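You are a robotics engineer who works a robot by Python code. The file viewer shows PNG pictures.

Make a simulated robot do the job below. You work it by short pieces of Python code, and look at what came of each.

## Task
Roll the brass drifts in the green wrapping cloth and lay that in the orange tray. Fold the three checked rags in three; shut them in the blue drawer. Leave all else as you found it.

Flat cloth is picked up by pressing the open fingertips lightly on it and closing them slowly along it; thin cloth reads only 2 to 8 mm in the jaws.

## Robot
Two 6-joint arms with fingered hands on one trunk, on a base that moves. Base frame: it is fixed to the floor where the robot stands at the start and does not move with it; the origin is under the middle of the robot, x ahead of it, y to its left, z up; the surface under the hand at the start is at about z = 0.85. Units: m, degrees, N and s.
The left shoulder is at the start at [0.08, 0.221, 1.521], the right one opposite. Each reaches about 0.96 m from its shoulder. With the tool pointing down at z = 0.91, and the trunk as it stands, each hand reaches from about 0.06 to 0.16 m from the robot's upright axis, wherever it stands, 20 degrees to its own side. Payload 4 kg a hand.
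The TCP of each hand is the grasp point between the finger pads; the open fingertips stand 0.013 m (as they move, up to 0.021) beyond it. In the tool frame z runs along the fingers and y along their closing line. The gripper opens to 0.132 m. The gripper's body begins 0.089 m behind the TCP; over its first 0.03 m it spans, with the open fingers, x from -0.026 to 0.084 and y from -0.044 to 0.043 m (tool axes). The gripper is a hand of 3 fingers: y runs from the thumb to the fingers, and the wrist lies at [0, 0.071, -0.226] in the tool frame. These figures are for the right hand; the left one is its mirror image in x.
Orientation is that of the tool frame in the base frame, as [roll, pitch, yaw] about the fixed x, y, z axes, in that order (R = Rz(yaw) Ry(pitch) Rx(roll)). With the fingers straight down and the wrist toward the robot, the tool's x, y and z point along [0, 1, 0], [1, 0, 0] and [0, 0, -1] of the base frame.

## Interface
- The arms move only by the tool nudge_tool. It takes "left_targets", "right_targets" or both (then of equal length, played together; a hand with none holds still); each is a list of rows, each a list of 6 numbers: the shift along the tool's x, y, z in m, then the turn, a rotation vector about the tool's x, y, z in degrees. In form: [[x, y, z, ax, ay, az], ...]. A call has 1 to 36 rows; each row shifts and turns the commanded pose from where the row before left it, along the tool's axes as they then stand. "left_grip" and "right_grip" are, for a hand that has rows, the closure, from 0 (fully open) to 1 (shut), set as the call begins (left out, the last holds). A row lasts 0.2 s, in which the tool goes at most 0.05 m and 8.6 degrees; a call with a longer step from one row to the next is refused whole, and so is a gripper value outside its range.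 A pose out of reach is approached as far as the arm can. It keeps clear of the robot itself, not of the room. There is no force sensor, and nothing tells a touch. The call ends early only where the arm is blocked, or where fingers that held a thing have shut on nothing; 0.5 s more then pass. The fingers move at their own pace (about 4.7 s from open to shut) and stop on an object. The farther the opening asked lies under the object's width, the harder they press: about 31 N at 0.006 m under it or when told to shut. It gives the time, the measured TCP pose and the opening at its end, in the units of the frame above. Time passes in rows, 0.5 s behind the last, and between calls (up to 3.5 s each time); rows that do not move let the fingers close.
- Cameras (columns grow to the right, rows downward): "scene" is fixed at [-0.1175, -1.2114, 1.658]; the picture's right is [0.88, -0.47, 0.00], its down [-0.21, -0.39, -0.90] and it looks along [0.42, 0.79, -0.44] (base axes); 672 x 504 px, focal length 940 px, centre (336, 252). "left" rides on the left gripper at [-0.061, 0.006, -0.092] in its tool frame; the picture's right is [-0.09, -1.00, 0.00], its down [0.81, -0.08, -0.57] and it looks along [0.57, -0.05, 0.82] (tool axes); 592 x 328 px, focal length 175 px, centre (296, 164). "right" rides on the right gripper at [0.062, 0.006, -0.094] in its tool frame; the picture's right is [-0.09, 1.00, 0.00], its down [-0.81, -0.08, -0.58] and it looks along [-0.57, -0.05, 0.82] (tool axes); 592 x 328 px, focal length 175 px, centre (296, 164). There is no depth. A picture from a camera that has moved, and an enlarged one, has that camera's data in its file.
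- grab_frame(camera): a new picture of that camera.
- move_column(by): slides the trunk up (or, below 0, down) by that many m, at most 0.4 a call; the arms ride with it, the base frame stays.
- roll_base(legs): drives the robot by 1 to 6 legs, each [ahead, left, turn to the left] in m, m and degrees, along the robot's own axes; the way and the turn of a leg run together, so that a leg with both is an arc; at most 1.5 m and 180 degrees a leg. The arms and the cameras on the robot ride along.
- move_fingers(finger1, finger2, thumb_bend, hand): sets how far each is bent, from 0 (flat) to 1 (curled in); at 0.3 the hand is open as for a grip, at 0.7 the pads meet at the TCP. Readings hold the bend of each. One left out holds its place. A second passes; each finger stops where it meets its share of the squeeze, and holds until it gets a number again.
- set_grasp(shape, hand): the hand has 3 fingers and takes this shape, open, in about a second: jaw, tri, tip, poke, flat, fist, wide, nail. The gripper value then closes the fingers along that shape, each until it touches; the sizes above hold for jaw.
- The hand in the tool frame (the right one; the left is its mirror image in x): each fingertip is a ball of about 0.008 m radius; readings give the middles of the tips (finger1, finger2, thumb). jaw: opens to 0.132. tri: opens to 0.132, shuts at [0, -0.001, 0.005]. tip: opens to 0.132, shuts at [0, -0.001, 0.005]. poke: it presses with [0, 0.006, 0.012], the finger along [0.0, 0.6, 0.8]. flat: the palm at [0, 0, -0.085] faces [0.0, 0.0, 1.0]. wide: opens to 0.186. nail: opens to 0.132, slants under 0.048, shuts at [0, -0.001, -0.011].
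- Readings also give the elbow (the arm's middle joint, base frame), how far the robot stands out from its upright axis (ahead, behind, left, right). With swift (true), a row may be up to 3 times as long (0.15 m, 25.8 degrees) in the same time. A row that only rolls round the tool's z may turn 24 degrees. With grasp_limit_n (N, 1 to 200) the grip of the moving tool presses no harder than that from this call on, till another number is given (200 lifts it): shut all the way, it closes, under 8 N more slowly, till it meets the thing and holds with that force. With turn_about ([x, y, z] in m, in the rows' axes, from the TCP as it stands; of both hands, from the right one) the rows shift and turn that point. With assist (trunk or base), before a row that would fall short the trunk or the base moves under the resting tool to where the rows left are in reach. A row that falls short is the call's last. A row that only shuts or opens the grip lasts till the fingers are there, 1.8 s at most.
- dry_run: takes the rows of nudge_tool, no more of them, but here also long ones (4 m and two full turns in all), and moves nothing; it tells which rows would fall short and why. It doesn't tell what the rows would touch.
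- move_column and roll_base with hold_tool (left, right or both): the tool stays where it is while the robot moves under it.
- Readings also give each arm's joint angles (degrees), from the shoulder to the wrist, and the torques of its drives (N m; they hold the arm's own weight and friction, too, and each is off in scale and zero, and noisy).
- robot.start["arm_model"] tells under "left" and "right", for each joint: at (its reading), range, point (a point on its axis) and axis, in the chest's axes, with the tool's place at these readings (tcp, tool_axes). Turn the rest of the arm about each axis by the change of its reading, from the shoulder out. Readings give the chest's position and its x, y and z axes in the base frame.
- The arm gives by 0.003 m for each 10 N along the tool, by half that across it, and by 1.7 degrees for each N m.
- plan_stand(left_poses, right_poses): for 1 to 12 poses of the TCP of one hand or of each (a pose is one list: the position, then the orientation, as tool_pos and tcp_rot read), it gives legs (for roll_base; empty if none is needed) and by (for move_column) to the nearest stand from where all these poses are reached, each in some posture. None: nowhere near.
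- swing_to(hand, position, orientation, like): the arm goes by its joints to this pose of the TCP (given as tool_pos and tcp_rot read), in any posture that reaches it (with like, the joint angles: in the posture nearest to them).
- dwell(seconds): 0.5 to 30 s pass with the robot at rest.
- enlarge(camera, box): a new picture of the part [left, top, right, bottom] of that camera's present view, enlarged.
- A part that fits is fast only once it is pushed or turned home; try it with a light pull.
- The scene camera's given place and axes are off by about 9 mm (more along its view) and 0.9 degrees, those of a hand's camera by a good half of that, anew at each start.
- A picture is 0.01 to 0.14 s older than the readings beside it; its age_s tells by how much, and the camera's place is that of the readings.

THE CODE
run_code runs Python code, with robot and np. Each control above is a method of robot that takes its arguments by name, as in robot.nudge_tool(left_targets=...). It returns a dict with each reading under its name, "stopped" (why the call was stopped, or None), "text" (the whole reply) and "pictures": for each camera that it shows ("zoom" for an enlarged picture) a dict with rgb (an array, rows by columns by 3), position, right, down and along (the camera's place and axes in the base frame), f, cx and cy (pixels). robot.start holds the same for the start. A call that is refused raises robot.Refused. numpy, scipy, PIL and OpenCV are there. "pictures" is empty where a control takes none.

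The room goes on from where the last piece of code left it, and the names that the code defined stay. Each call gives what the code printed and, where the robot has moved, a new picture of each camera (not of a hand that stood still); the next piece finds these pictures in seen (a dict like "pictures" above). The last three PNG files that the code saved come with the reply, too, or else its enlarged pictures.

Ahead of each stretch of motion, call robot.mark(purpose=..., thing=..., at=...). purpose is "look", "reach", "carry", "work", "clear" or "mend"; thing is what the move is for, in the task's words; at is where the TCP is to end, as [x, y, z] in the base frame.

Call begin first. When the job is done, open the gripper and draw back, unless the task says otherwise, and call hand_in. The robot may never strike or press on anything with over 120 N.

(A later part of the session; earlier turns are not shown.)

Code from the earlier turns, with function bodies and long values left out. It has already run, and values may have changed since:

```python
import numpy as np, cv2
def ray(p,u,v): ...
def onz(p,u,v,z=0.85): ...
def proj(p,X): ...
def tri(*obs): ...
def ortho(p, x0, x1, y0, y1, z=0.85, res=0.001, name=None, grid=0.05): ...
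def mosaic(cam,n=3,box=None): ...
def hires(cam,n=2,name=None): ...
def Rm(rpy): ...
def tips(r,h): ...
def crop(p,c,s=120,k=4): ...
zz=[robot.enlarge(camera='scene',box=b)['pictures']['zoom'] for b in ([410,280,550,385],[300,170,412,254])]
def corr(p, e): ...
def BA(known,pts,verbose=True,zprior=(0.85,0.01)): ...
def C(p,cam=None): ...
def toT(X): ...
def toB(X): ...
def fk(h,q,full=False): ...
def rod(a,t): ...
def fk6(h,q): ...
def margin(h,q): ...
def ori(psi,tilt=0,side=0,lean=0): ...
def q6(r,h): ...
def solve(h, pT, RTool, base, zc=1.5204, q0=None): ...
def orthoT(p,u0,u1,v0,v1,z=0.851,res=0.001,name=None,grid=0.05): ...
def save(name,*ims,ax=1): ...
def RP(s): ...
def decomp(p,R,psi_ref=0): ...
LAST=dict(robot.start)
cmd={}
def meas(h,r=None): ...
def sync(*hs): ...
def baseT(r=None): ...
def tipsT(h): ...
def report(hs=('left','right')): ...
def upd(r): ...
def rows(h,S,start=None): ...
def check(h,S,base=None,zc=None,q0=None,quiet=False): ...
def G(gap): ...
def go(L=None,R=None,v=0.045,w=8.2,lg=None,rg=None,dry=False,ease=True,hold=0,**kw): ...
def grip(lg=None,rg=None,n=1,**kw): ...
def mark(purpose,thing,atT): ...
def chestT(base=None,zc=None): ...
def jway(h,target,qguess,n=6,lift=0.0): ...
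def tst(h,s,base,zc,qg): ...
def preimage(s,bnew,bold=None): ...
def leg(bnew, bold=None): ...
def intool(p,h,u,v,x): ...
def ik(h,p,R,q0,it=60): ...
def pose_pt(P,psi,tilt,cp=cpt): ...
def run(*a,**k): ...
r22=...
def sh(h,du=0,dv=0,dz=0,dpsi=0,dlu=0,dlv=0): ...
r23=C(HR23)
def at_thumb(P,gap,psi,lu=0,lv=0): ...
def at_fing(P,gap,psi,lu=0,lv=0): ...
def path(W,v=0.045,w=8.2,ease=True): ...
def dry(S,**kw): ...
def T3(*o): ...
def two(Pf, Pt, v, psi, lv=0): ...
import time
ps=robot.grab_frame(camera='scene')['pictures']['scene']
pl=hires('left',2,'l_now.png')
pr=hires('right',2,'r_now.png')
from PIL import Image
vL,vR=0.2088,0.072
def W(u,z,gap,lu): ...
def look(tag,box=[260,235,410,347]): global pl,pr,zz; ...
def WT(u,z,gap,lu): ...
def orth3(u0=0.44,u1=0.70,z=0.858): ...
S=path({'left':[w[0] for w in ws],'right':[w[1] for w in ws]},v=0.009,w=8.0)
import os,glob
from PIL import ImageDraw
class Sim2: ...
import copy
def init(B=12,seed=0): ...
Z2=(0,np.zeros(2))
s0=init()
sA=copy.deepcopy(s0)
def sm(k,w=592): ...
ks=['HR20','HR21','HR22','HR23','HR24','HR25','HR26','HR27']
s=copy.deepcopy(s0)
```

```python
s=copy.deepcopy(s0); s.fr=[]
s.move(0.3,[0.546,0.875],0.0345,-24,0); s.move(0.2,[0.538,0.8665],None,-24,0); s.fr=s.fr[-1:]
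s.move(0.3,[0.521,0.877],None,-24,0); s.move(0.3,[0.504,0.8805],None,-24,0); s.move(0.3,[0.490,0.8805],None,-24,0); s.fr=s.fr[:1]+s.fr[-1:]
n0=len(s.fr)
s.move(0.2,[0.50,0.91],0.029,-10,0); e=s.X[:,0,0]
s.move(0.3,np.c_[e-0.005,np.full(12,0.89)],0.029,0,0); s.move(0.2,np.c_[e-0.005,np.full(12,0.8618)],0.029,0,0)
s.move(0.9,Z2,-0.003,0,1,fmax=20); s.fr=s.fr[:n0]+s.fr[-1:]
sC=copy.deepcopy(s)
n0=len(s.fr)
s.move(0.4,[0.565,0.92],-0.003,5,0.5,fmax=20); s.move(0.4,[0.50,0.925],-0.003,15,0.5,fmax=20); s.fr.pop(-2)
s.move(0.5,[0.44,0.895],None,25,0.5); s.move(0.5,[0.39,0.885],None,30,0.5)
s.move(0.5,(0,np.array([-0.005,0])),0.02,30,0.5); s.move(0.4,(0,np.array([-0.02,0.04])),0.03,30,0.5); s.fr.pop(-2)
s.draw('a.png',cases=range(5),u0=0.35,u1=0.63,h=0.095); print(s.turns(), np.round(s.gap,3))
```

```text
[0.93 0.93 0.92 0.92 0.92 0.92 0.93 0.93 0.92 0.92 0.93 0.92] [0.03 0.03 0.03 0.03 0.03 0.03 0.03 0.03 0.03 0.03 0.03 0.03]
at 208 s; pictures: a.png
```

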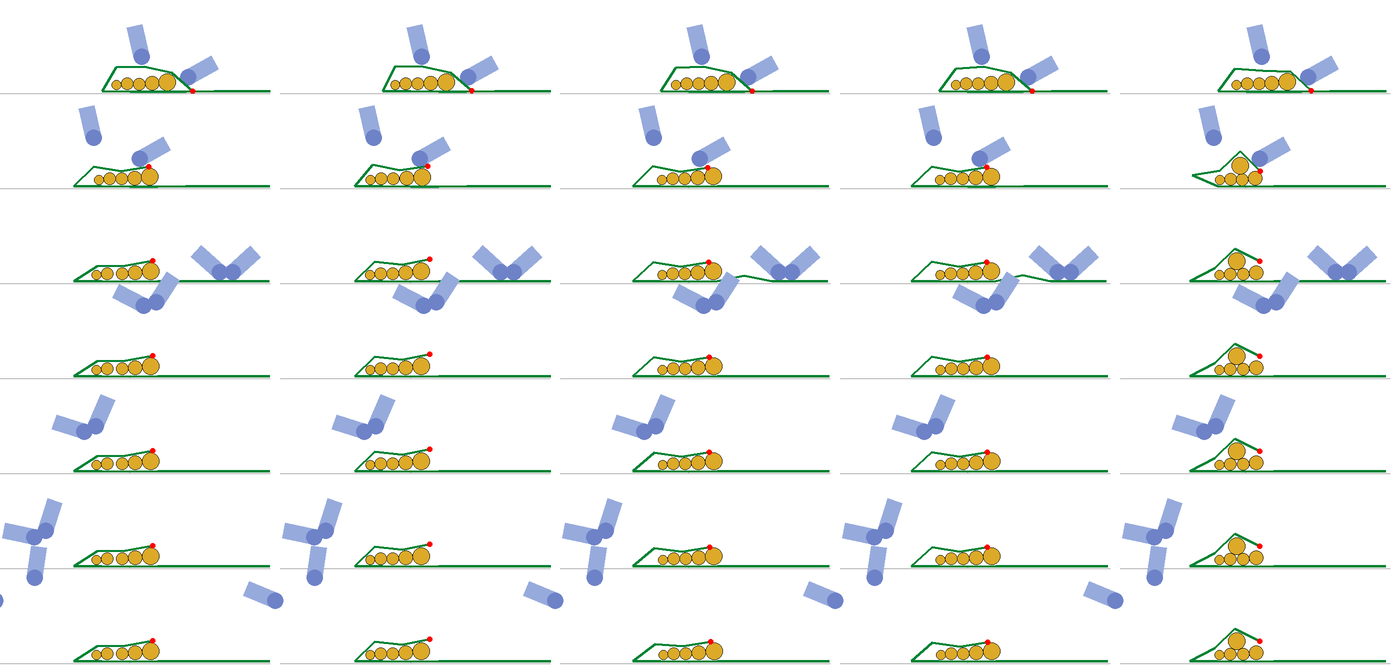

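```python
s=copy.deepcopy(sC); s.fr=[]
s.move(0.15,(0,np.array([0,0.01])),0.029,0,1); e=s.X[:,0,0].copy()
s.move(0.15,np.c_[e-0.005,np.full(12,0.875)],0.029,0,0)
s.gw[1]=-1.5; s.move(0.15,np.c_[e-0.005,np.full(12,0.862)],0.029,0,0)
s.move(0.3,Z2,0.018,0,1); s.gw[1]=0.6
s.move(0.6,Z2,-0.003,0,1,fmax=20); s.fr=s.fr[-1:]
s.move(0.4,[0.565,0.91],-0.003,5,0.5,fmax=20); s.move(0.4,[0.50,0.915],-0.003,15,0.5,fmax=20); s.fr.pop(-2)
s.move(0.5,[0.44,0.895],None,25,0.5); s.move(0.5,[0.39,0.885],None,30,0.5); sD=copy.deepcopy(s)
s.move(0.5,(0,np.array([-0.005,0])),0.02,30,0.5); s.move(0.4,(0,np.array([-0.02,0.04])),0.03,30,0.5); s.fr.pop(-2)
s.draw('a.png',cases=range(5),u0=0.35,u1=0.63,h=0.11); print(s.turns(), np.round(s.gap,3))
```

```text
[0.93 0.93 0.92 0.92 0.92 0.92 0.93 0.93 0.92 0.92 0.93 0.92] [0.03 0.03 0.03 0.03 0.03 0.03 0.03 0.03 0.03 0.03 0.03 0.03]
at 208 s; pictures: a.png
```

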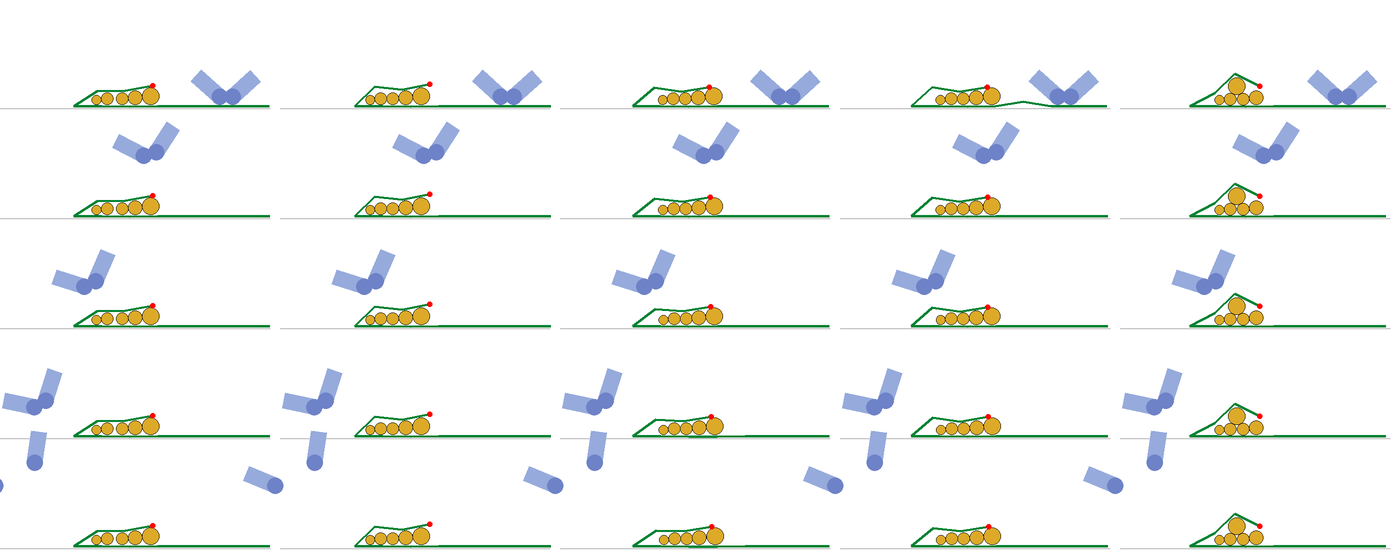

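```python
s=copy.deepcopy(sC); s.fr=[]; F=s.N+5
u2=s.X[:,2,0].copy(); s.X[:,1]=np.c_[u2+0.002,np.full(12,0.8807)]; s.X[:,0]=np.c_[u2+0.004,np.full(12,0.8528)]; s.V[:]=0; s.xt[:]=0
s.gap=np.full(12,0.0072); s.lu=0; s.X[:,F:]=s.hand(0.5,np.c_[u2+0.002,np.full(12,0.8635)],s.gap,0)[0]
s.move(0.2,Z2,0.003,0,0.5,fmax=15)
s.move(0.4,[0.555,0.90],0.0,5,0.5,fmax=15); s.move(0.4,[0.50,0.912],0.0,15,0.5,fmax=15); s.fr.pop(-2)
s.move(0.5,[0.44,0.895],None,25,0.5); s.move(0.5,[0.39,0.885],None,30,0.5); sD=copy.deepcopy(s)
s.move(0.5,(0,np.array([-0.005,0])),0.02,30,0.5); s.move(0.4,(0,np.array([-0.02,0.04])),0.03,30,0.5); s.fr.pop(-2)
s.draw('a.png',cases=range(5),u0=0.35,u1=0.63,h=0.11); print(s.turns(), np.round(s.gap,3))
```

```text
[1.17 1.25 1.17 1.17 0.82 0.95 1.04 1.21 0.98 0.98 1.21 1.2 ] [0.03 0.03 0.03 0.03 0.03 0.03 0.03 0.03 0.03 0.03 0.03 0.03]
at 208 s; pictures: a.png
```

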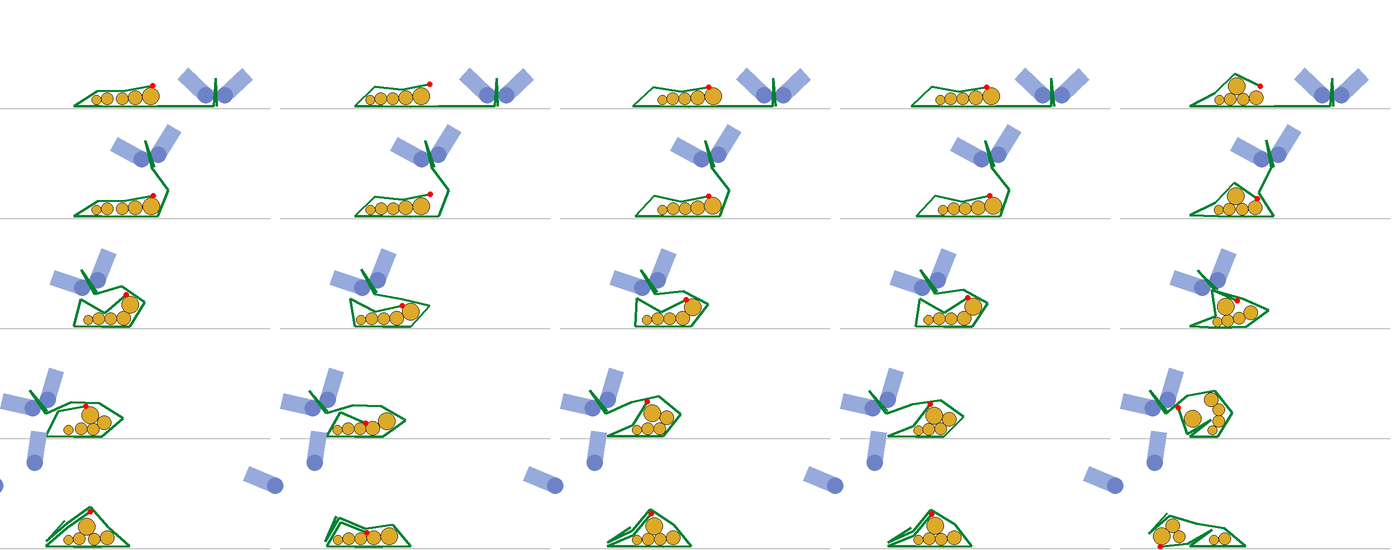

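```python
s=copy.deepcopy(sD); s.fr=[]
s.move(0.4,[0.372,0.870],None,32,0.5)
s.move(0.5,(0,np.array([-0.004,0.004])),0.016,32,0); s.move(0.4,(0,np.array([-0.015,0.04])),0.03,20,0); s.fr.pop(-2)
n0=len(s.fr)
s.move(0.3,[0.43,0.93],0.095,0,0.5); s.move(0.3,[0.43,0.868],0.095,0,0.5); s.fr=s.fr[:n0]+s.fr[-1:]; sE=copy.deepcopy(s)
s.move(2.0,Z2,0.0,0,0.5,fmax=45)
s.move(0.8,(0,np.array([0,0.07])),-0.02,0,0.5,fmax=45); s.move(0.3,(0,np.array([0.06,0.0])),-0.02,0,0.5,fmax=45); s.fr.pop(-2)
s.move(0.8,(0,np.array([-0.06,-0.06])),-0.02,0,0.5,fmax=45)
s.move(0.8,Z2,0.06,0,0.5); s.move(0.3,(0,np.array([0,0.05])),None,0,0.5); s.fr.pop(-2)
s.draw('a.png',cases=range(7),u0=0.33,u1=0.53,h=0.11); print(s.turns(), np.round(s.gap,3))
```

```text
[1.12 0.42 0.56 1.17 0.15 0.86 1.6  1.08 0.96 0.94 1.1  1.  ] [0.06 0.06 0.06 0.06 0.06 0.06 0.06 0.06 0.06 0.06 0.06 0.06]
at 208 s; pictures: a.png
```

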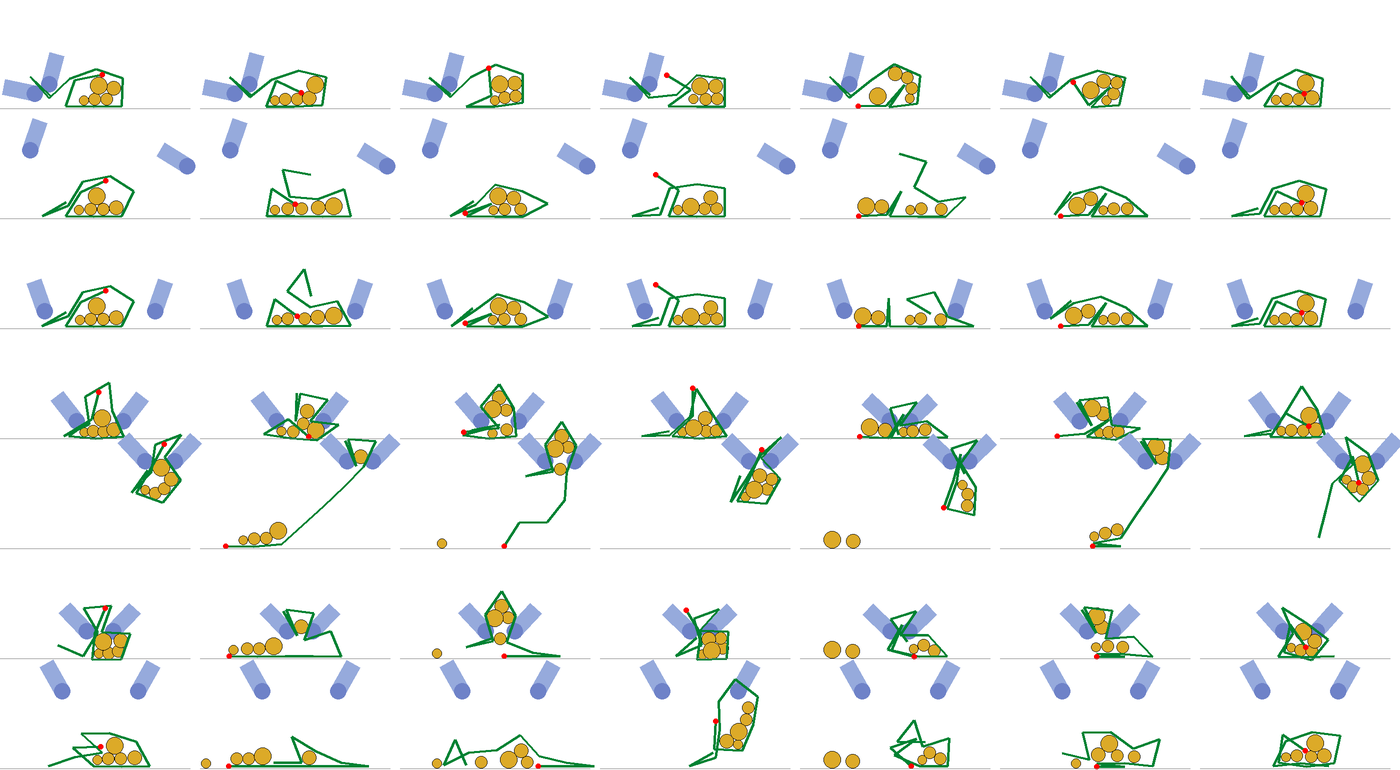

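```python
a=np.array(orthoT(r22,0.32,0.70,-0.04,0.30,z=0.853,res=0.0006,grid=0.02)); b=np.array(orthoT(r23,0.32,0.70,-0.04,0.30,z=0.866,res=0.0006,grid=0.02))
save('a.png',a,b)
```

```text
at 208 s; pictures: a.png
```

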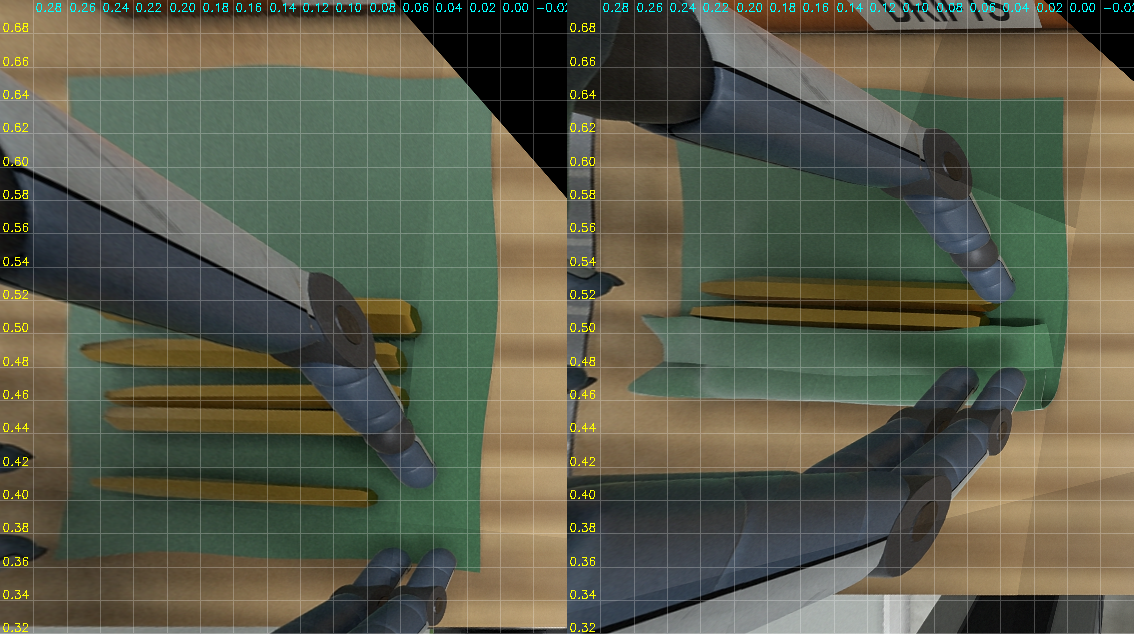

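```python
def init(B=12,seed=0):
    rad=np.array([0.0047,0.006,0.006,0.007,0.0085]); L=0.0292; rg=np.random.default_rng(seed+5)
    ND=[];RD=[]
    for b in range(B):
        x=0.456+0.012*b/(B-1); a0=85+200*(x-0.456)*10
        us=0.4625+np.cumsum(2*rad)-rad+max(0,x-0.462)*0.6; RD.append(np.stack([us,0.8546+rad],1))
        nd=[(x+L*k,0.8528) for k in range(6,-1,-1)]
        for a in [a0,-8,0,-38]: nd.append((nd[-1][0]+L*np.cos(np.radians(a)),nd[-1][1]+L*np.sin(np.radians(a))))
        ND.append(nd)
    s=Sim2(np.array(ND),np.array(RD),rad,B,seed); s.L=L
    s.k=np.where(s.ty==2,3500.,s.k)
    s.gap=np.full(B,0.0345); s.lu=-24; s.X[:,s.N+5:]=s.hand(0,np.tile([0.555,0.885],(B,1)),s.gap,-24)[0]
    return s
def setridge(s):
    F=s.N+5; B=s.B; u2=s.X[:,2,0].copy(); s.X[:,1]=np.c_[u2+0.002,np.full(B,0.8819)]; s.X[:,0]=np.c_[u2+0.004,np.full(B,0.8528)]; s.V[:]=0; s.xt[:]=0
    s.gap=np.full(B,0.0072); s.lu=0; s.X[:,F:]=s.hand(0.5,np.c_[u2+0.002,np.full(B,0.8635)],s.gap,0)[0]; s.move(0.2,Z2,0.003,0,0.5,fmax=12); return u2
s=init(); s.move(0.15,Z2,None,-24,0); s.move(0.2,[0.546,0.875],None,-24,0); s.move(0.2,[0.538,0.8665],None,-24,0); s.fr=s.fr[-1:]
s.move(0.3,[0.523,0.877],None,-24,0); s.move(0.3,[0.506,0.8805],None,-24,0); s.move(0.2,[0.496,0.8805],None,-24,0); s.move(0.2,[0.50,0.91],None,-24,0); s.fr=s.fr[:1]+s.fr[-1:]
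u2=setridge(s); s.fr.pop(); sC=copy.deepcopy(s)
def Pz(du,z): return np.c_[u2+du,np.full(12,z)]
s.move(0.4,Pz(-0.025,0.90),0.0,5,0.5,fmax=12); s.move(0.4,Pz(-0.08,0.915),None,15,0.5); s.fr.pop(); s.fr.pop()
s.move(0.5,Pz(-0.135,0.902),None,28,0.5); s.move(0.4,Pz(-0.160,0.890),None,32,0.5); sD=copy.deepcopy(s)
s.move(0.4,(0,np.array([-0.004,0.0])),0.016,32,0); s.move(0.4,(0,np.array([-0.03,0.012])),0.03,32,0)
s.draw('a.png',cases=range(0,12,2),u0=0.36,u1=0.59,h=0.10); print(s.turns(), np.round(u2,3))
```

```text
[1.2  1.27 1.16 1.13 1.36 1.38 0.97 1.35 0.71 0.82 1.05 1.18] [0.572 0.574 0.575 0.574 0.577 0.576 0.575 0.574 0.576 0.581 0.582 0.582]
at 208 s; pictures: a.png
```

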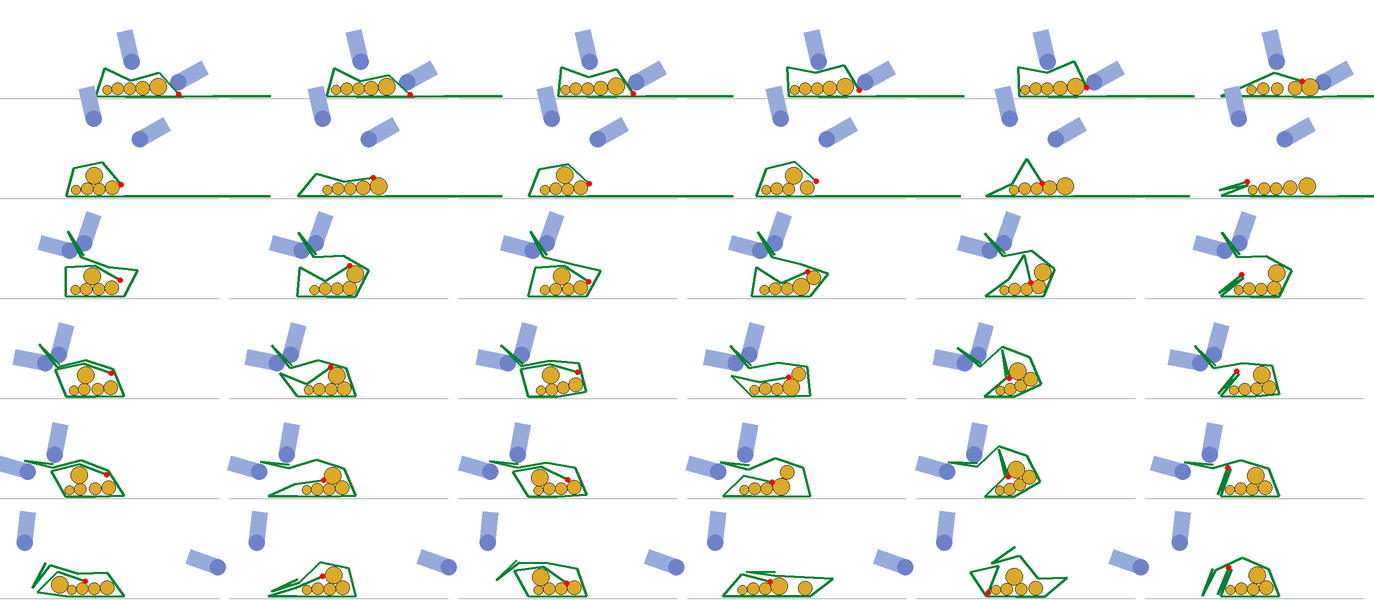

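```python
s=init(); s.move(0.15,Z2,None,-24,0); s.move(0.2,[0.552,0.875],None,-24,0); s.move(0.2,[0.546,0.8665],None,-24,0); s.move(0.2,[0.56,0.90],None,-24,0); s.fr=s.fr[-1:]
u2=setridge(s); s.fr.pop(); sC=copy.deepcopy(s)
s.move(0.4,Pz(-0.015,0.895),0.0,5,0.5,fmax=12); s.move(0.4,Pz(-0.06,0.912),None,15,0.5); s.fr.pop(-2)
s.move(0.4,Pz(-0.105,0.902),None,25,0.5); sD1=copy.deepcopy(s)
s.move(0.4,Pz(-0.135,0.897),None,30,0.5); s.move(0.4,Pz(-0.160,0.890),None,32,0.5); sD=copy.deepcopy(s)
s.move(0.4,(0,np.array([-0.004,0.0])),0.016,32,0); s.move(0.4,(0,np.array([-0.03,0.012])),0.03,32,0); s.fr.pop(-2)
s.draw('a.png',cases=range(0,12,2),u0=0.36,u1=0.59,h=0.10); print(s.turns(), np.round(u2,3))
```

```text
[1.14 1.27 1.11 1.16 0.95 1.12 1.19 1.21 1.16 1.17 1.04 1.06] [0.573 0.574 0.575 0.576 0.577 0.578 0.579 0.58  0.58  0.582 0.582 0.582]
at 208 s; pictures: a.png
```

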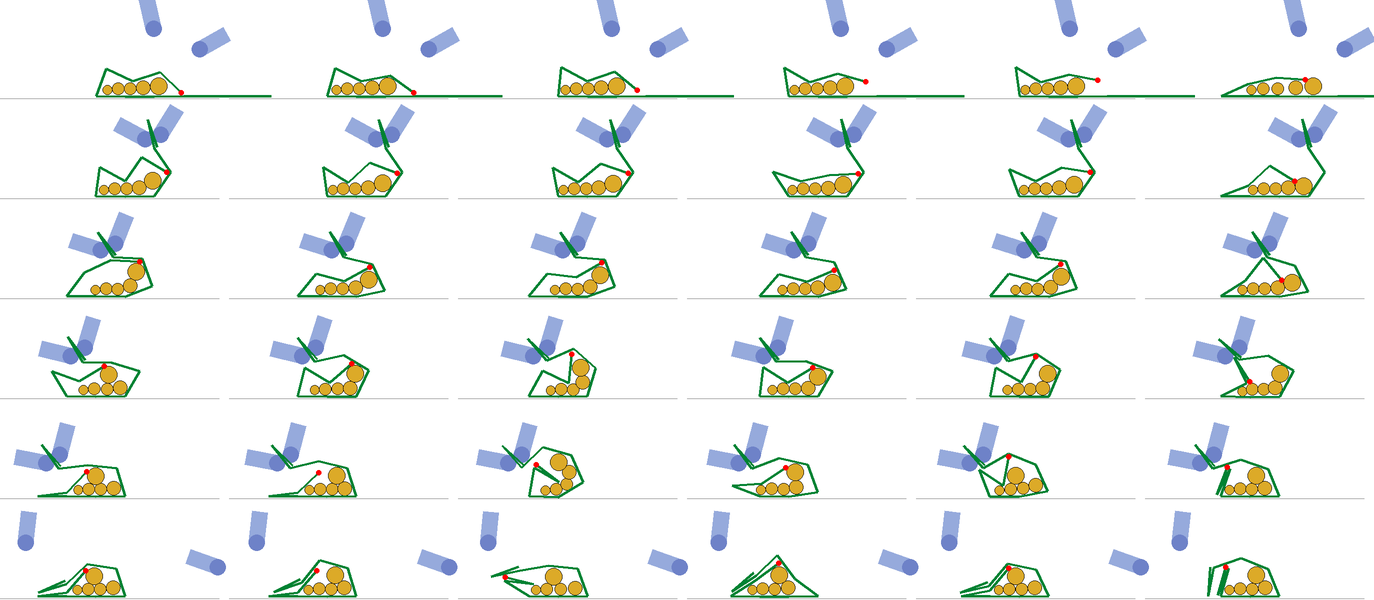

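```python
def mv2(s,T,Pt,Pf,fmax=45):
    Pt=np.array(Pt);Pf=np.array(Pf); d=Pt-Pf; s.move(T,(Pt+Pf)/2,np.linalg.norm(d)-0.016,np.degrees(np.arctan2(d[1],d[0])),0.5,fmax=fmax)
s=init(); s.move(0.15,Z2,None,-24,0)
mv2(s,0.2,[0.548,0.885],[0.495,0.893]); mv2(s,0.25,[0.548,0.8665],[0.495,0.8775]); s.fr=s.fr[-1:]
mv2(s,0.7,[0.534,0.8655],[0.503,0.8775]); sA=copy.deepcopy(s)
mv2(s,0.3,[0.556,0.885],[0.506,0.882]); mv2(s,0.5,[0.590,0.892],[0.538,0.8815]); mv2(s,0.3,[0.600,0.885],[0.552,0.868]); s.fr.pop(-3); sB=copy.deepcopy(s)
mv2(s,0.2,[0.600,0.905],[0.548,0.90]); mv2(s,0.4,[0.556,0.90],[0.445,0.90]); mv2(s,0.25,[0.556,0.8665],[0.445,0.866]); s.fr.pop(-2); s.fr.pop(-2)
mv2(s,1.4,[0.556,0.8665],[0.497,0.866])
s.draw('a.png',cases=range(0,12,1)[::2],u0=0.42,u1=0.63,h=0.08); print(s.turns())
```

```text
[1.07 1.01 1.02 1.02 1.2  1.   1.02 1.01 1.   1.07 1.01 1.01]
at 208 s; pictures: a.png
```

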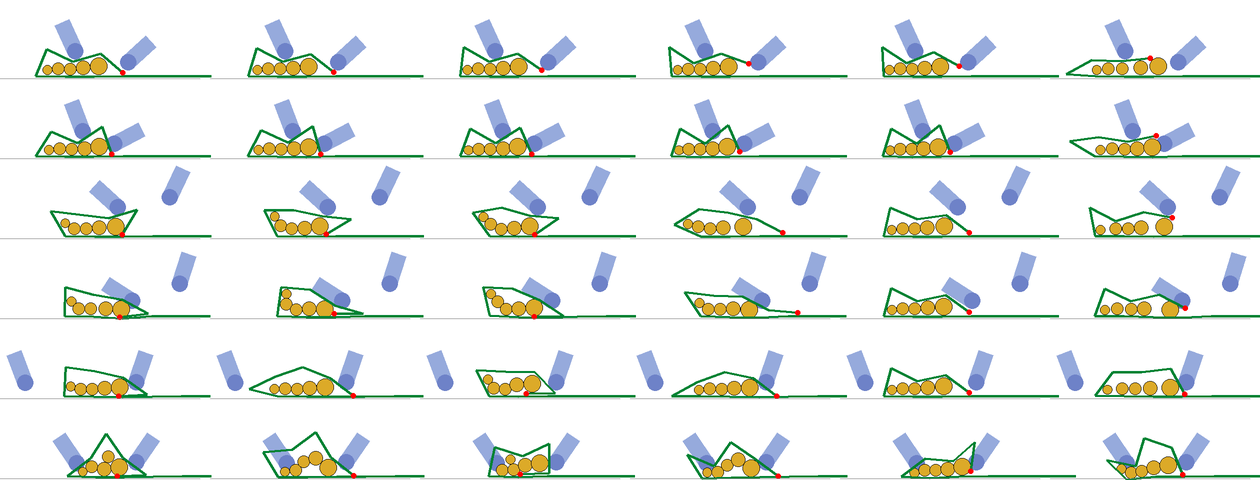

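```python
sL=copy.deepcopy(s); sL.fr=[]
for A_ in ['X','V','om','xt','xg']:
    a=getattr(sL,A_); a[:6]=a[0].copy(); a[6:]=getattr(s,A_)[4].copy()
sL.gap[:]=sL.gap[0]
mv2(sL,0.5,[0.565,0.875],[0.48,0.875]); mv2(sL,0.3,[0.565,0.92],[0.48,0.92]); sL.fr=sL.fr[-1:]
def stroke(s,z0=0.879,back=-0.02,ln=0.085,zend=0.870,lu=25,gap=0.004):
    c=s.X[:,s.N:s.N+5,0].mean(1); P=lambda du,z: np.c_[c+du,np.full(s.B,z)]; n=len(s.fr)
    s.move(0.3,P(back,0.915),gap,lu,1); s.move(0.25,P(back,z0),None,lu,1); s.move(0.9,P(back+ln-0.015,z0),None,lu,1); s.move(0.25,P(back+ln,zend),None,lu,1)
    k=s.fr[-1]; s.move(0.2,(0,np.array([0,0.04])),None,lu,1); s.fr=s.fr[:n]+[k]
s=copy.deepcopy(sL)
for i in range(4): stroke(s); print(s.turns())
s.draw('a.png',cases=[0,2,3,6,8,9],u0=0.45,u1=0.70,h=0.07)
```

```text
[1.41 1.41 1.   1.36 1.41 1.41 1.37 1.24 1.3  1.32 1.32 1.46]
[1.5  1.44 0.89 1.51 1.54 1.54 1.43 1.19 1.23 1.45 1.45 1.45]
[1.12 1.42 0.8  1.18 1.2  1.53 1.46 0.96 1.17 1.44 1.46 1.44]
[1.03 1.18 0.71 1.41 1.51 1.4  1.47 0.66 1.22 1.4  1.45 1.44]
at 208 s; pictures: a.png
```

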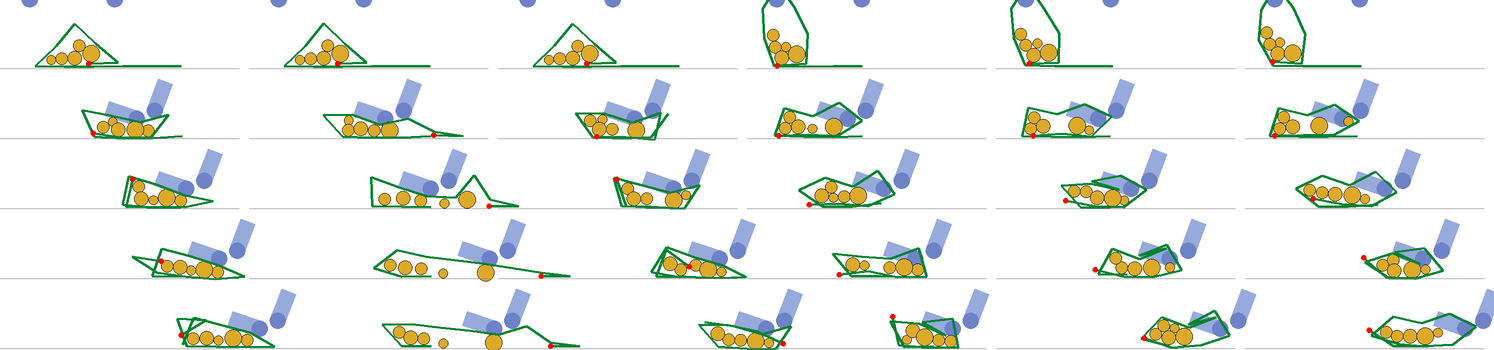

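```python
def rod_over(s):  # how many drifts lie ahead of the inner edge
    return (s.X[:,s.N:s.N+5,0]>s.X[:,s.N-1,0][:,None]).sum(1)
s=init(16,1); rgn=np.random.default_rng(3); 
s.move(0.1,Z2,None,-24,0)
mv2(s,0.15,[0.549,0.885],[0.495,0.893]); mv2(s,0.2,[0.549,0.8665],[0.495,0.8775])
mv2(s,0.6,[0.533,0.8645],[0.503,0.8775]); s.fr=s.fr[-1:]; sA=copy.deepcopy(s)
mv2(s,0.5,[0.537,0.8645],[0.521,0.882])
mv2(s,0.4,[0.558,0.868],[0.536,0.883]); sK3=copy.deepcopy(s)
mv2(s,0.6,[0.573,0.889],[0.553,0.879])
mv2(s,0.6,[0.612,0.885],[0.592,0.875])
s.draw('a.png',cases=range(0,16,2),u0=0.44,u1=0.63,h=0.07); print(s.turns(),rod_over(s))
```

```text
[0.99 0.99 1.   0.96 0.99 0.99 1.   1.03 1.03 1.03 1.03 0.95 0.94 0.93 1.   0.52] [0 0 0 0 0 0 0 0 0 0 0 0 0 0 0 5]
at 208 s; pictures: a.png
```

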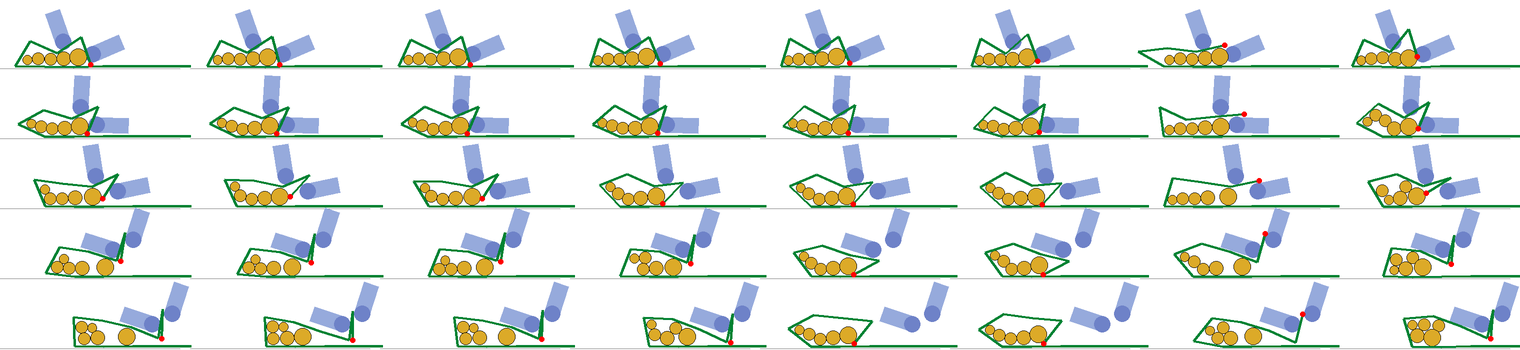

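```python
s=copy.deepcopy(sK3); s.fr=[]
mv2(s,0.5,[0.580,0.867],[0.540,0.881]); sK4=copy.deepcopy(s)
mv2(s,0.25,[0.580,0.89],[0.535,0.90]); mv2(s,0.5,[0.553,0.89],[0.455,0.90]); mv2(s,0.25,[0.553,0.8665],[0.450,0.872]); s.fr=s.fr[:1]+s.fr[-1:]
mv2(s,1.3,[0.553,0.8665],[0.497,0.872]); print(rod_over(s))
mv2(s,0.3,[0.565,0.88],[0.50,0.885]); mv2(s,0.2,[0.565,0.91],[0.50,0.915]); s.fr.pop(-2)
stroke(s,back=-0.02,ln=0.085)
s.draw('a.png',cases=range(0,16,2),u0=0.44,u1=0.63,h=0.07); print(s.turns())
# variant: no pin, the fingers just go on down and forward
s=copy.deepcopy(sK4); s.fr=[]
mv2(s,0.4,[0.590,0.888],[0.550,0.875]); mv2(s,0.4,[0.592,0.885],[0.565,0.869]); mv2(s,0.5,[0.615,0.885],[0.590,0.869]); print(rod_over(s))
s.draw('b.png',cases=range(0,16,2),u0=0.44,u1=0.63,h=0.07); print(s.turns())
```

```text
[0 0 0 0 0 0 0 0 0 0 0 0 0 0 0 4]
[1.03 1.   1.   1.   1.   1.   1.01 1.   1.03 1.   1.   1.   0.95 1.   1.01 0.69]
[0 1 0 1 0 1 0 1 1 1 1 0 0 0 0 5]
[1.01 1.05 1.01 1.07 1.03 1.04 1.04 1.05 1.06 1.06 1.06 1.   1.   1.   1.03 0.52]
at 208 s; pictures: a.png, b.png
```

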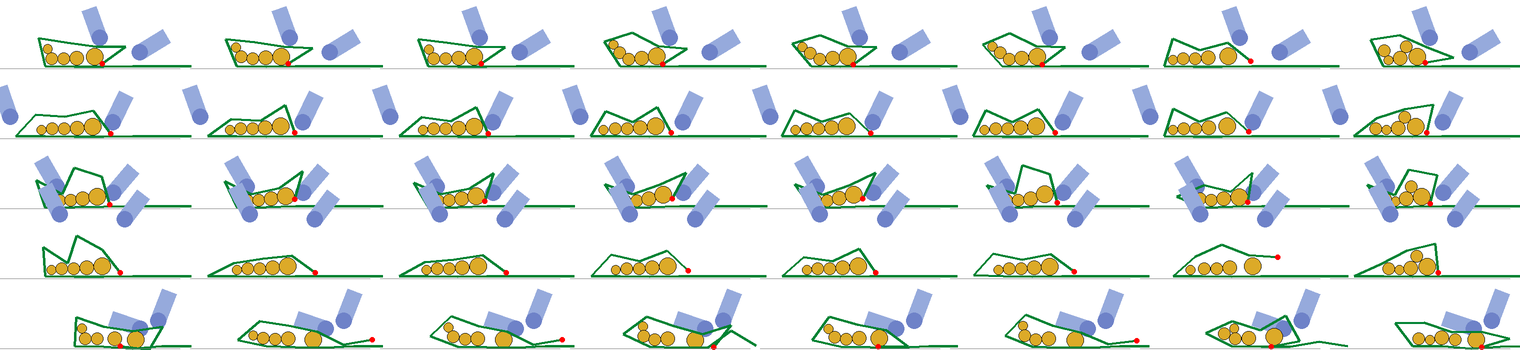

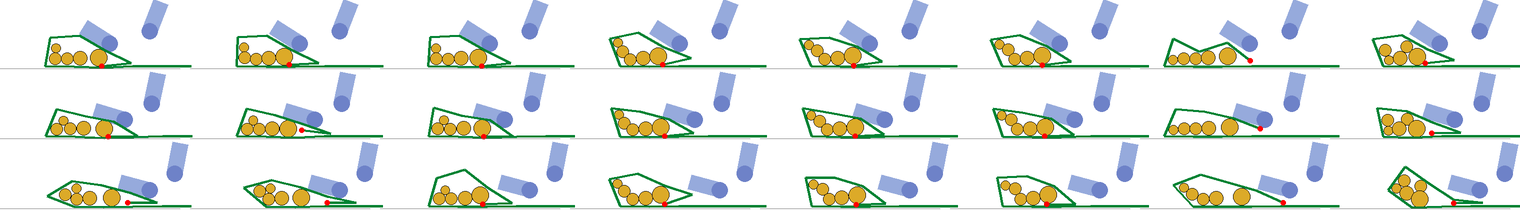

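```python
s=copy.deepcopy(sK4); s.fr=[]
mv2(s,0.25,[0.578,0.887],[0.539,0.8805]); mv2(s,0.4,[0.562,0.886],[0.538,0.8805]); mv2(s,0.3,[0.560,0.8665],[0.538,0.8805]); s.fr=s.fr[-1:]; sP=copy.deepcopy(s)
mv2(s,0.2,[0.560,0.8665],[0.525,0.895]); mv2(s,0.5,[0.560,0.8665],[0.478,0.903]); sP2=copy.deepcopy(s); mv2(s,0.3,[0.560,0.8665],[0.480,0.877]); s.fr=s.fr[:1]+s.fr[-1:]
mv2(s,1.2,[0.560,0.8665],[0.530,0.879]); print(rod_over(s))
mv2(s,0.3,[0.580,0.869],[0.545,0.881]); mv2(s,0.3,[0.60,0.89],[0.555,0.879]); s.fr.pop(-2); mv2(s,0.7,[0.63,0.89],[0.60,0.875])
s.draw('a.png',cases=range(0,16,2),u0=0.44,u1=0.63,h=0.07); print(s.turns(),rod_over(s))
s=copy.deepcopy(sP2); s.fr=[]
mv2(s,0.3,[0.560,0.8665],[0.440,0.89]); mv2(s,0.3,[0.560,0.8665],[0.440,0.862]); s.fr=s.fr[-1:]; mv2(s,1.4,[0.560,0.8665],[0.498,0.862]); print(rod_over(s))
mv2(s,0.3,[0.570,0.875],[0.49,0.875]); mv2(s,0.2,[0.57,0.925],[0.49,0.925]); s.fr.pop(-2)
stroke(s,back=-0.02,ln=0.085)
s.draw('b.png',cases=range(0,16,2),u0=0.44,u1=0.63,h=0.07); print(s.turns(),rod_over(s))
```

```text
[1 2 2 0 1 1 1 1 1 2 2 0 0 0 0 5]
[1.37 1.33 1.3  1.02 1.28 1.37 1.27 1.29 1.32 1.27 1.36 1.   1.   1.03 1.01 0.51] [5 3 3 1 3 5 2 4 4 2 3 0 0 1 0 5]
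[1 3 1 0 1 1 1 1 1 2 1 0 0 0 0 5]
[1.4  1.52 1.41 0.97 0.99 1.42 1.42 1.42 1.43 1.25 1.42 0.96 1.12 0.99 0.95 0.48] [5 5 5 0 0 4 5 5 5 3 5 0 2 0 0 5]
at 208 s; pictures: a.png, b.png
```

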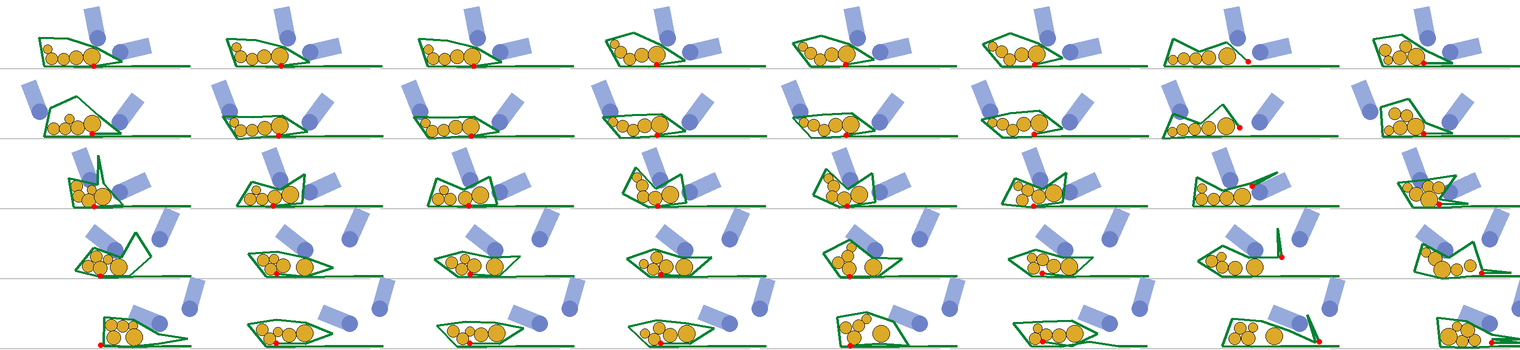

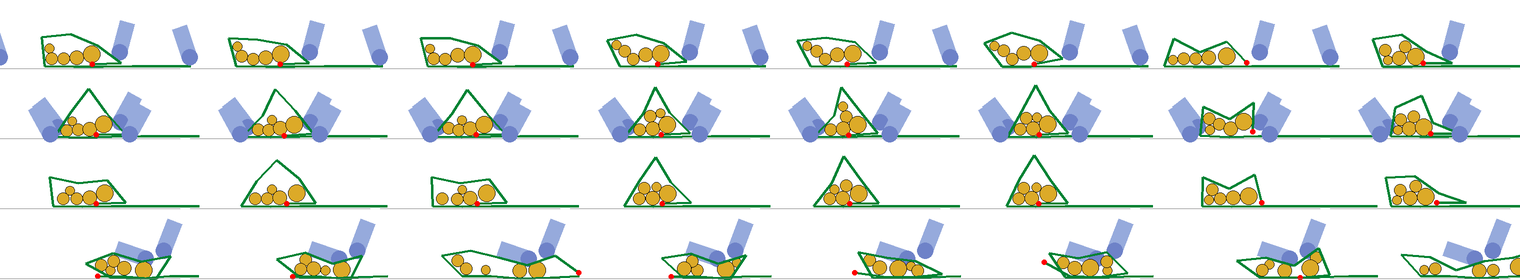

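```python
print(type(S['left']),np.array(S['left']).shape)
HV={'left':(vL,-181,-3),'right':(vR,179,3)}
GAP={'left':0.0345,'right':0.0345}; RATE=0.0056
def digit(h,anch,gap=None):
    # commanded place of thumb (0) or fingers (1) in u,z
    gap=GAP[h] if gap is None else gap; v_,psi,lv=HV[h]; f=at_thumb if anch==0 else at_fing
    s_=cmd[h]; P0=np.zeros(3); off=f(P0,gap,s_[3],s_[4],s_[5])[:3]; return (s_[:3]-off)[[0,2]]
def seg(anch,W,gaps=None):
    # W[h]=[(u,z,lu,rows),...] way of the thumb (0) or fingers (1); the opening runs at its own pace
    S={}
    for h,w in W.items():
        v_,psi,lv=HV[h]; f=at_thumb if anch==0 else at_fing; p=np.r_[digit(h,anch),cmd[h][4]]; g0=GAP[h]; g1=g0 if gaps is None else gaps[h]; out=[];k=0
        for (u,z,lu,n) in w:
            q=np.array([u,z,lu])
            for i in range(1,n+1):
                k+=1; c=p+(q-p)*i/n; g_=g0+np.clip(g1-g0,-RATE*k,RATE*k)
                out.append(f(np.array([c[0],v_,c[1]]),g_,psi,c[2],lv))
            p=q
        S[h]=out
    return S
def doseg(anch,W,gaps=None,show=False,**kw):
    S=seg(anch,W,gaps)
    if show:
        for h in S: print(h,np.round(np.array(S[h])[:,[0,2,4]],4).tolist())
        return S
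    gk={} if gaps is None else {('lg' if h=='left' else 'rg'):G(gaps[h]) for h in W}
    r=run(S,**gk,**kw)
    if gaps: GAP.update(gaps)
    return r
def tips():
    for h in ['left','right']:
        t=tipsT(h); print(h,'fingers',np.round(t[:2].mean(0),4),'thumb',np.round(t[2],4))
tips(); print(digit('left',0),digit('left',1),digit('right',0))
def lg_(Pt,Pf): d=np.array(Pt)-Pf; return np.linalg.norm(d)-0.0162,np.degrees(np.arctan2(d[1],d[0]))
print(lg_((0.556,0.8638),(0.497,0.8735)),lg_((0.566,0.8638),(0.499,0.8735)),lg_((0.535,0.8638),(0.501,0.8735)))
S=doseg(0,{'left':[(0.546,0.873,-17,1),(0.556,0.872,-12,2),(0.556,0.8638,-9.3,2)],'right':[(0.548,0.874,-17,1),(0.566,0.872,-11,2),(0.566,0.8638,-8.2,2)]},{'left':0.0436,'right':0.0515},show=True); dry(S)
```

```text
<class 'numpy.ndarray'> (6, 6)
Traceback (most recent call last):
  File "code116", line 33, in <module>
    tips(); print(digit('left',0),digit('left',1),digit('right',0))
    ~~~~^^
  File "code116", line 32, in tips
    t=tipsT(h); print(h,'fingers',np.round(t[:2].mean(0),4),'thumb',np.round(t[2],4))
  File "code12", line 21, in tipsT
    def tipsT(h): return toT(tips(LAST,h))
                             ~~~~^^^^^^^^
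TypeError: tips() takes 0 positional arguments but 2 were given
at 208 s; pictures: none, as the robot has not moved
```

```python
print({k:(v if not isinstance(v,(dict,str)) else '...') for k,v in LAST.items() if 'tip' in k or 'tool' in k or 'rot' in k})
import types
mine={'s','S','g','a','b','e','F','W','init','stroke','sm','n0','u2','Z2','seg','digit','look','p','z','X','u','v','ps','fs','ims','ks','k','t0','sA','sB','sC','sD','sE','sL','sP','A_','lg_','HV','GAP','RATE','tips','s0','vL','vR','WT','Pz','mv2','o1','o2','o3','pl','pr','zz','ws','w','f','n','h','r','i','orth3','copy','setridge','rod_over','rgn'}
def names(co):
    o=set(co.co_names)
    for c in co.co_consts:
        if isinstance(c,types.CodeType): o|=names(c)
    return o
for k_,f_ in list(globals().items()):
    if isinstance(f_,types.FunctionType) and f_.__code__.co_filename.startswith('code') and int(f_.__code__.co_filename[4:])<86:
        x=names(f_.__code__)&mine
        if x: print(k_,f_.__code__.co_filename,x)
```

```text
{'left_tool_pos': [0.5426, 0.1138, 0.8793], 'left_tcp_rot': [156.3, -3.5, -100.6], 'left_fingertips': [[-0.0122, 0.0251, 0.0047], [0.0119, 0.0261, 0.006], [0.0005, -0.0258, 0.0032]], 'right_tool_pos': [0.5172, -0.0236, 0.8803], 'right_tcp_rot': [155.8, 2.6, -102.1], 'right_fingertips': [[0.012, 0.0252, 0.0052], [-0.0117, 0.0241, 0.0044], [-0.0001, -0.0257, 0.0048]], "right joints allow a turn about the tool's z of": [100.0, -10.0], "left joints allow a turn about the tool's z of": [10.0, -100.0]}
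ortho code2 {'copy'}
solve code9 {'copy'}
orthoT code11 {'copy'}
tipsT code12 {'tips'}
preimage code24 {'copy'}
_run code12 {'copy'}
at 208 s; pictures: none, as the robot has not moved
```

```python
from scipy.spatial.transform import Rotation as Rot_
def tips(r,h):
    R_=Rot_.from_euler('xyz',r[h+'_tcp_rot'],degrees=True).as_matrix(); return np.array(r[h+'_tool_pos'])+np.array(r[h+'_fingertips'])@R_.T
def ptips():
    for h in ['left','right']:
        t=tipsT(h); print(h,'fingers',np.round(t[:2].mean(0),4),'thumb',np.round(t[2],4))
ptips(); print(digit('left',0),digit('left',1),digit('right',0))
def gl(Pt,Pf): d=np.array(Pt)-Pf; return round(np.linalg.norm(d)-0.0162,4),round(np.degrees(np.arctan2(d[1],d[0])),1)
print(gl((0.556,0.8638),(0.497,0.8735)),gl((0.566,0.8638),(0.499,0.8735)),gl((0.535,0.8638),(0.501,0.8735)))
W1={'left':[(0.546,0.873,-17,1),(0.556,0.872,-12,2),(0.556,0.8638,-9.3,2)],'right':[(0.548,0.874,-17,1),(0.566,0.872,-11,2),(0.566,0.8638,-8.2,2)]}; G1={'left':0.0436,'right':0.0515}
S=doseg(0,W1,G1,show=True); dry(S)
```

```text
left fingers [0.4872 0.2113 0.8847] thumb [0.5351 0.2094 0.8661]
right fingers [0.4884 0.0713 0.886 ] thumb [0.5343 0.0712 0.8654]
[0.535  0.8645] [0.4875 0.8845] [0.535  0.8645]
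(np.float64(0.0436), np.float64(-9.3)) (np.float64(0.0515), np.float64(-8.2)) (np.float64(0.0192), np.float64(-15.9))
left [[0.5194, 0.8853, -17.0], [0.5222, 0.884, -14.5], [0.5267, 0.8823, -12.0], [0.5265, 0.8775, -10.65], [0.5263, 0.8727, -9.3]]
right [[0.5214, 0.8863, -17.0], [0.5271, 0.8846, -14.0], [0.5328, 0.8826, -11.0], [0.5324, 0.8777, -9.6], [0.5322, 0.8727, -8.2]]
left n 5 margins [18, 19, 20, 21, 22] qend [ -25.   -9.   89.  -12.  -52. -150.] max dq [1. 1. 1. 2. 3. 1.] elbow/wrist max u,v [0.21 0.36 0.52 0.22]
right n 5 margins [22, 24, 25, 27, 28] qend [ -28.   -7.   87.  -16.  -52. -144.] max dq [1. 1. 1. 2. 3. 2.] elbow/wrist max u,v [ 0.22 -0.08  0.52  0.06]
every row is in reach
at 208 s; pictures: scene
```

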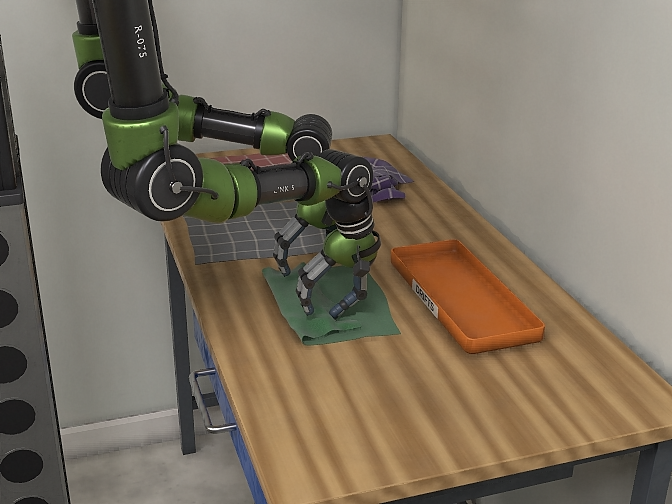

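```python
def look2(uc=0.52,vc=0.14,half=62):
    global pl,pr,zz
    pl=robot.enlarge(camera='left',box=[200,40,420,290])['pictures']['zoom']; pr=robot.enlarge(camera='right',box=[180,40,400,290])['pictures']['zoom']
    c=proj(C(ps,'scene'),toB(np.array([uc,vc,0.865])))
    zz=robot.enlarge(camera='scene',box=[int(c[0]-half),int(c[1]-half*0.7),int(c[0]+half),int(c[1]+half*0.8)])['pictures']['zoom']
    ims=[Image.fromarray(p_['rgb']) for p_ in (pl,pr,zz)]; ims=[i.resize((int(i.width*520/i.height),520),Image.LANCZOS) for i in ims]
    Image.fromarray(np.hstack([np.array(i) for i in ims])).save('a.png')
mark('work','roll the brass drifts in the green wrapping cloth (tuck the edge)',[0.52,0.14,0.875])
doseg(0,W1,G1); ptips(); look2()
```

```text
left fingers [0.4949 0.2104 0.8725] thumb [0.5558 0.209  0.8643]
right fingers [0.4972 0.072  0.8739] thumb [0.5662 0.0705 0.8648]
at 210 s; pictures: scene, right, left
```

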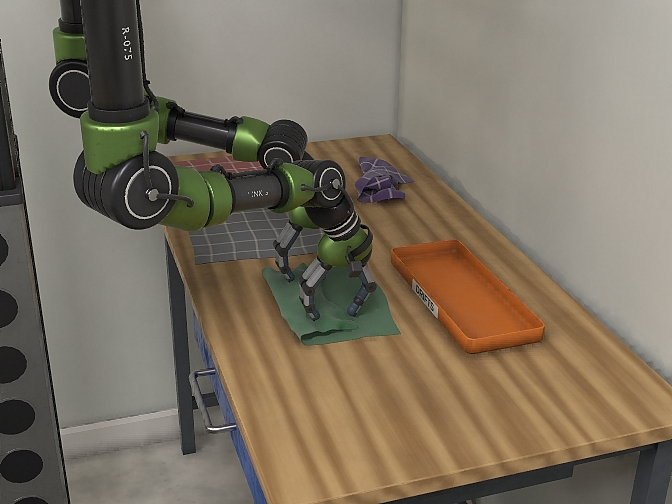

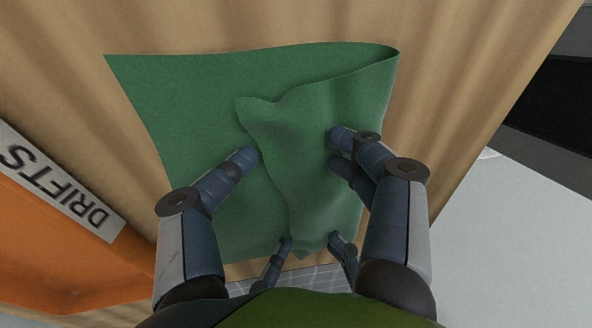

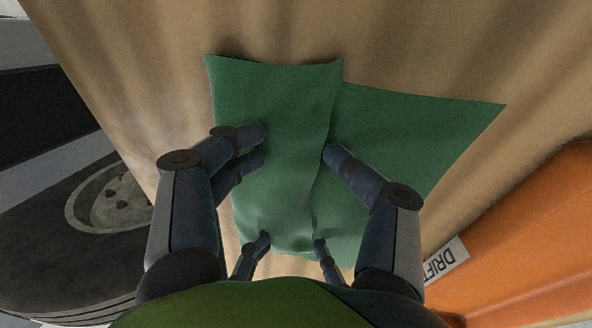

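```python
print(os.getcwd(), os.path.getmtime('a.png'), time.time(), Image.open('a.png').size)
Image.open('a.png').save('v1.png')
```

```text
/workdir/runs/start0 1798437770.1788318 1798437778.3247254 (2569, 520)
at 210 s; pictures: none, as the robot has not moved
```

```python
def look2(uc=0.52,vc=0.14,half=62,bl=[150,40,470,290],br=[130,40,450,290]):
    global pl,pr,zz
    pl=hires('left',2); pr=hires('right',2)
    c=proj(C(ps,'scene'),toB(np.array([uc,vc,0.865])))
    zz=robot.enlarge(camera='scene',box=[int(c[0]-half),int(c[1]-half*0.7),int(c[0]+half),int(c[1]+half*0.8)])['pictures']['zoom']
    a_=pl['rgb'][70:574,400:840]; b_=pr['rgb'][70:574,360:800]
    Image.fromarray(np.hstack([a_,b_,zz['rgb'][:504]]).astype(np.uint8)).save('v.png')
look2()
```

```text
at 210 s; pictures: v.png
```

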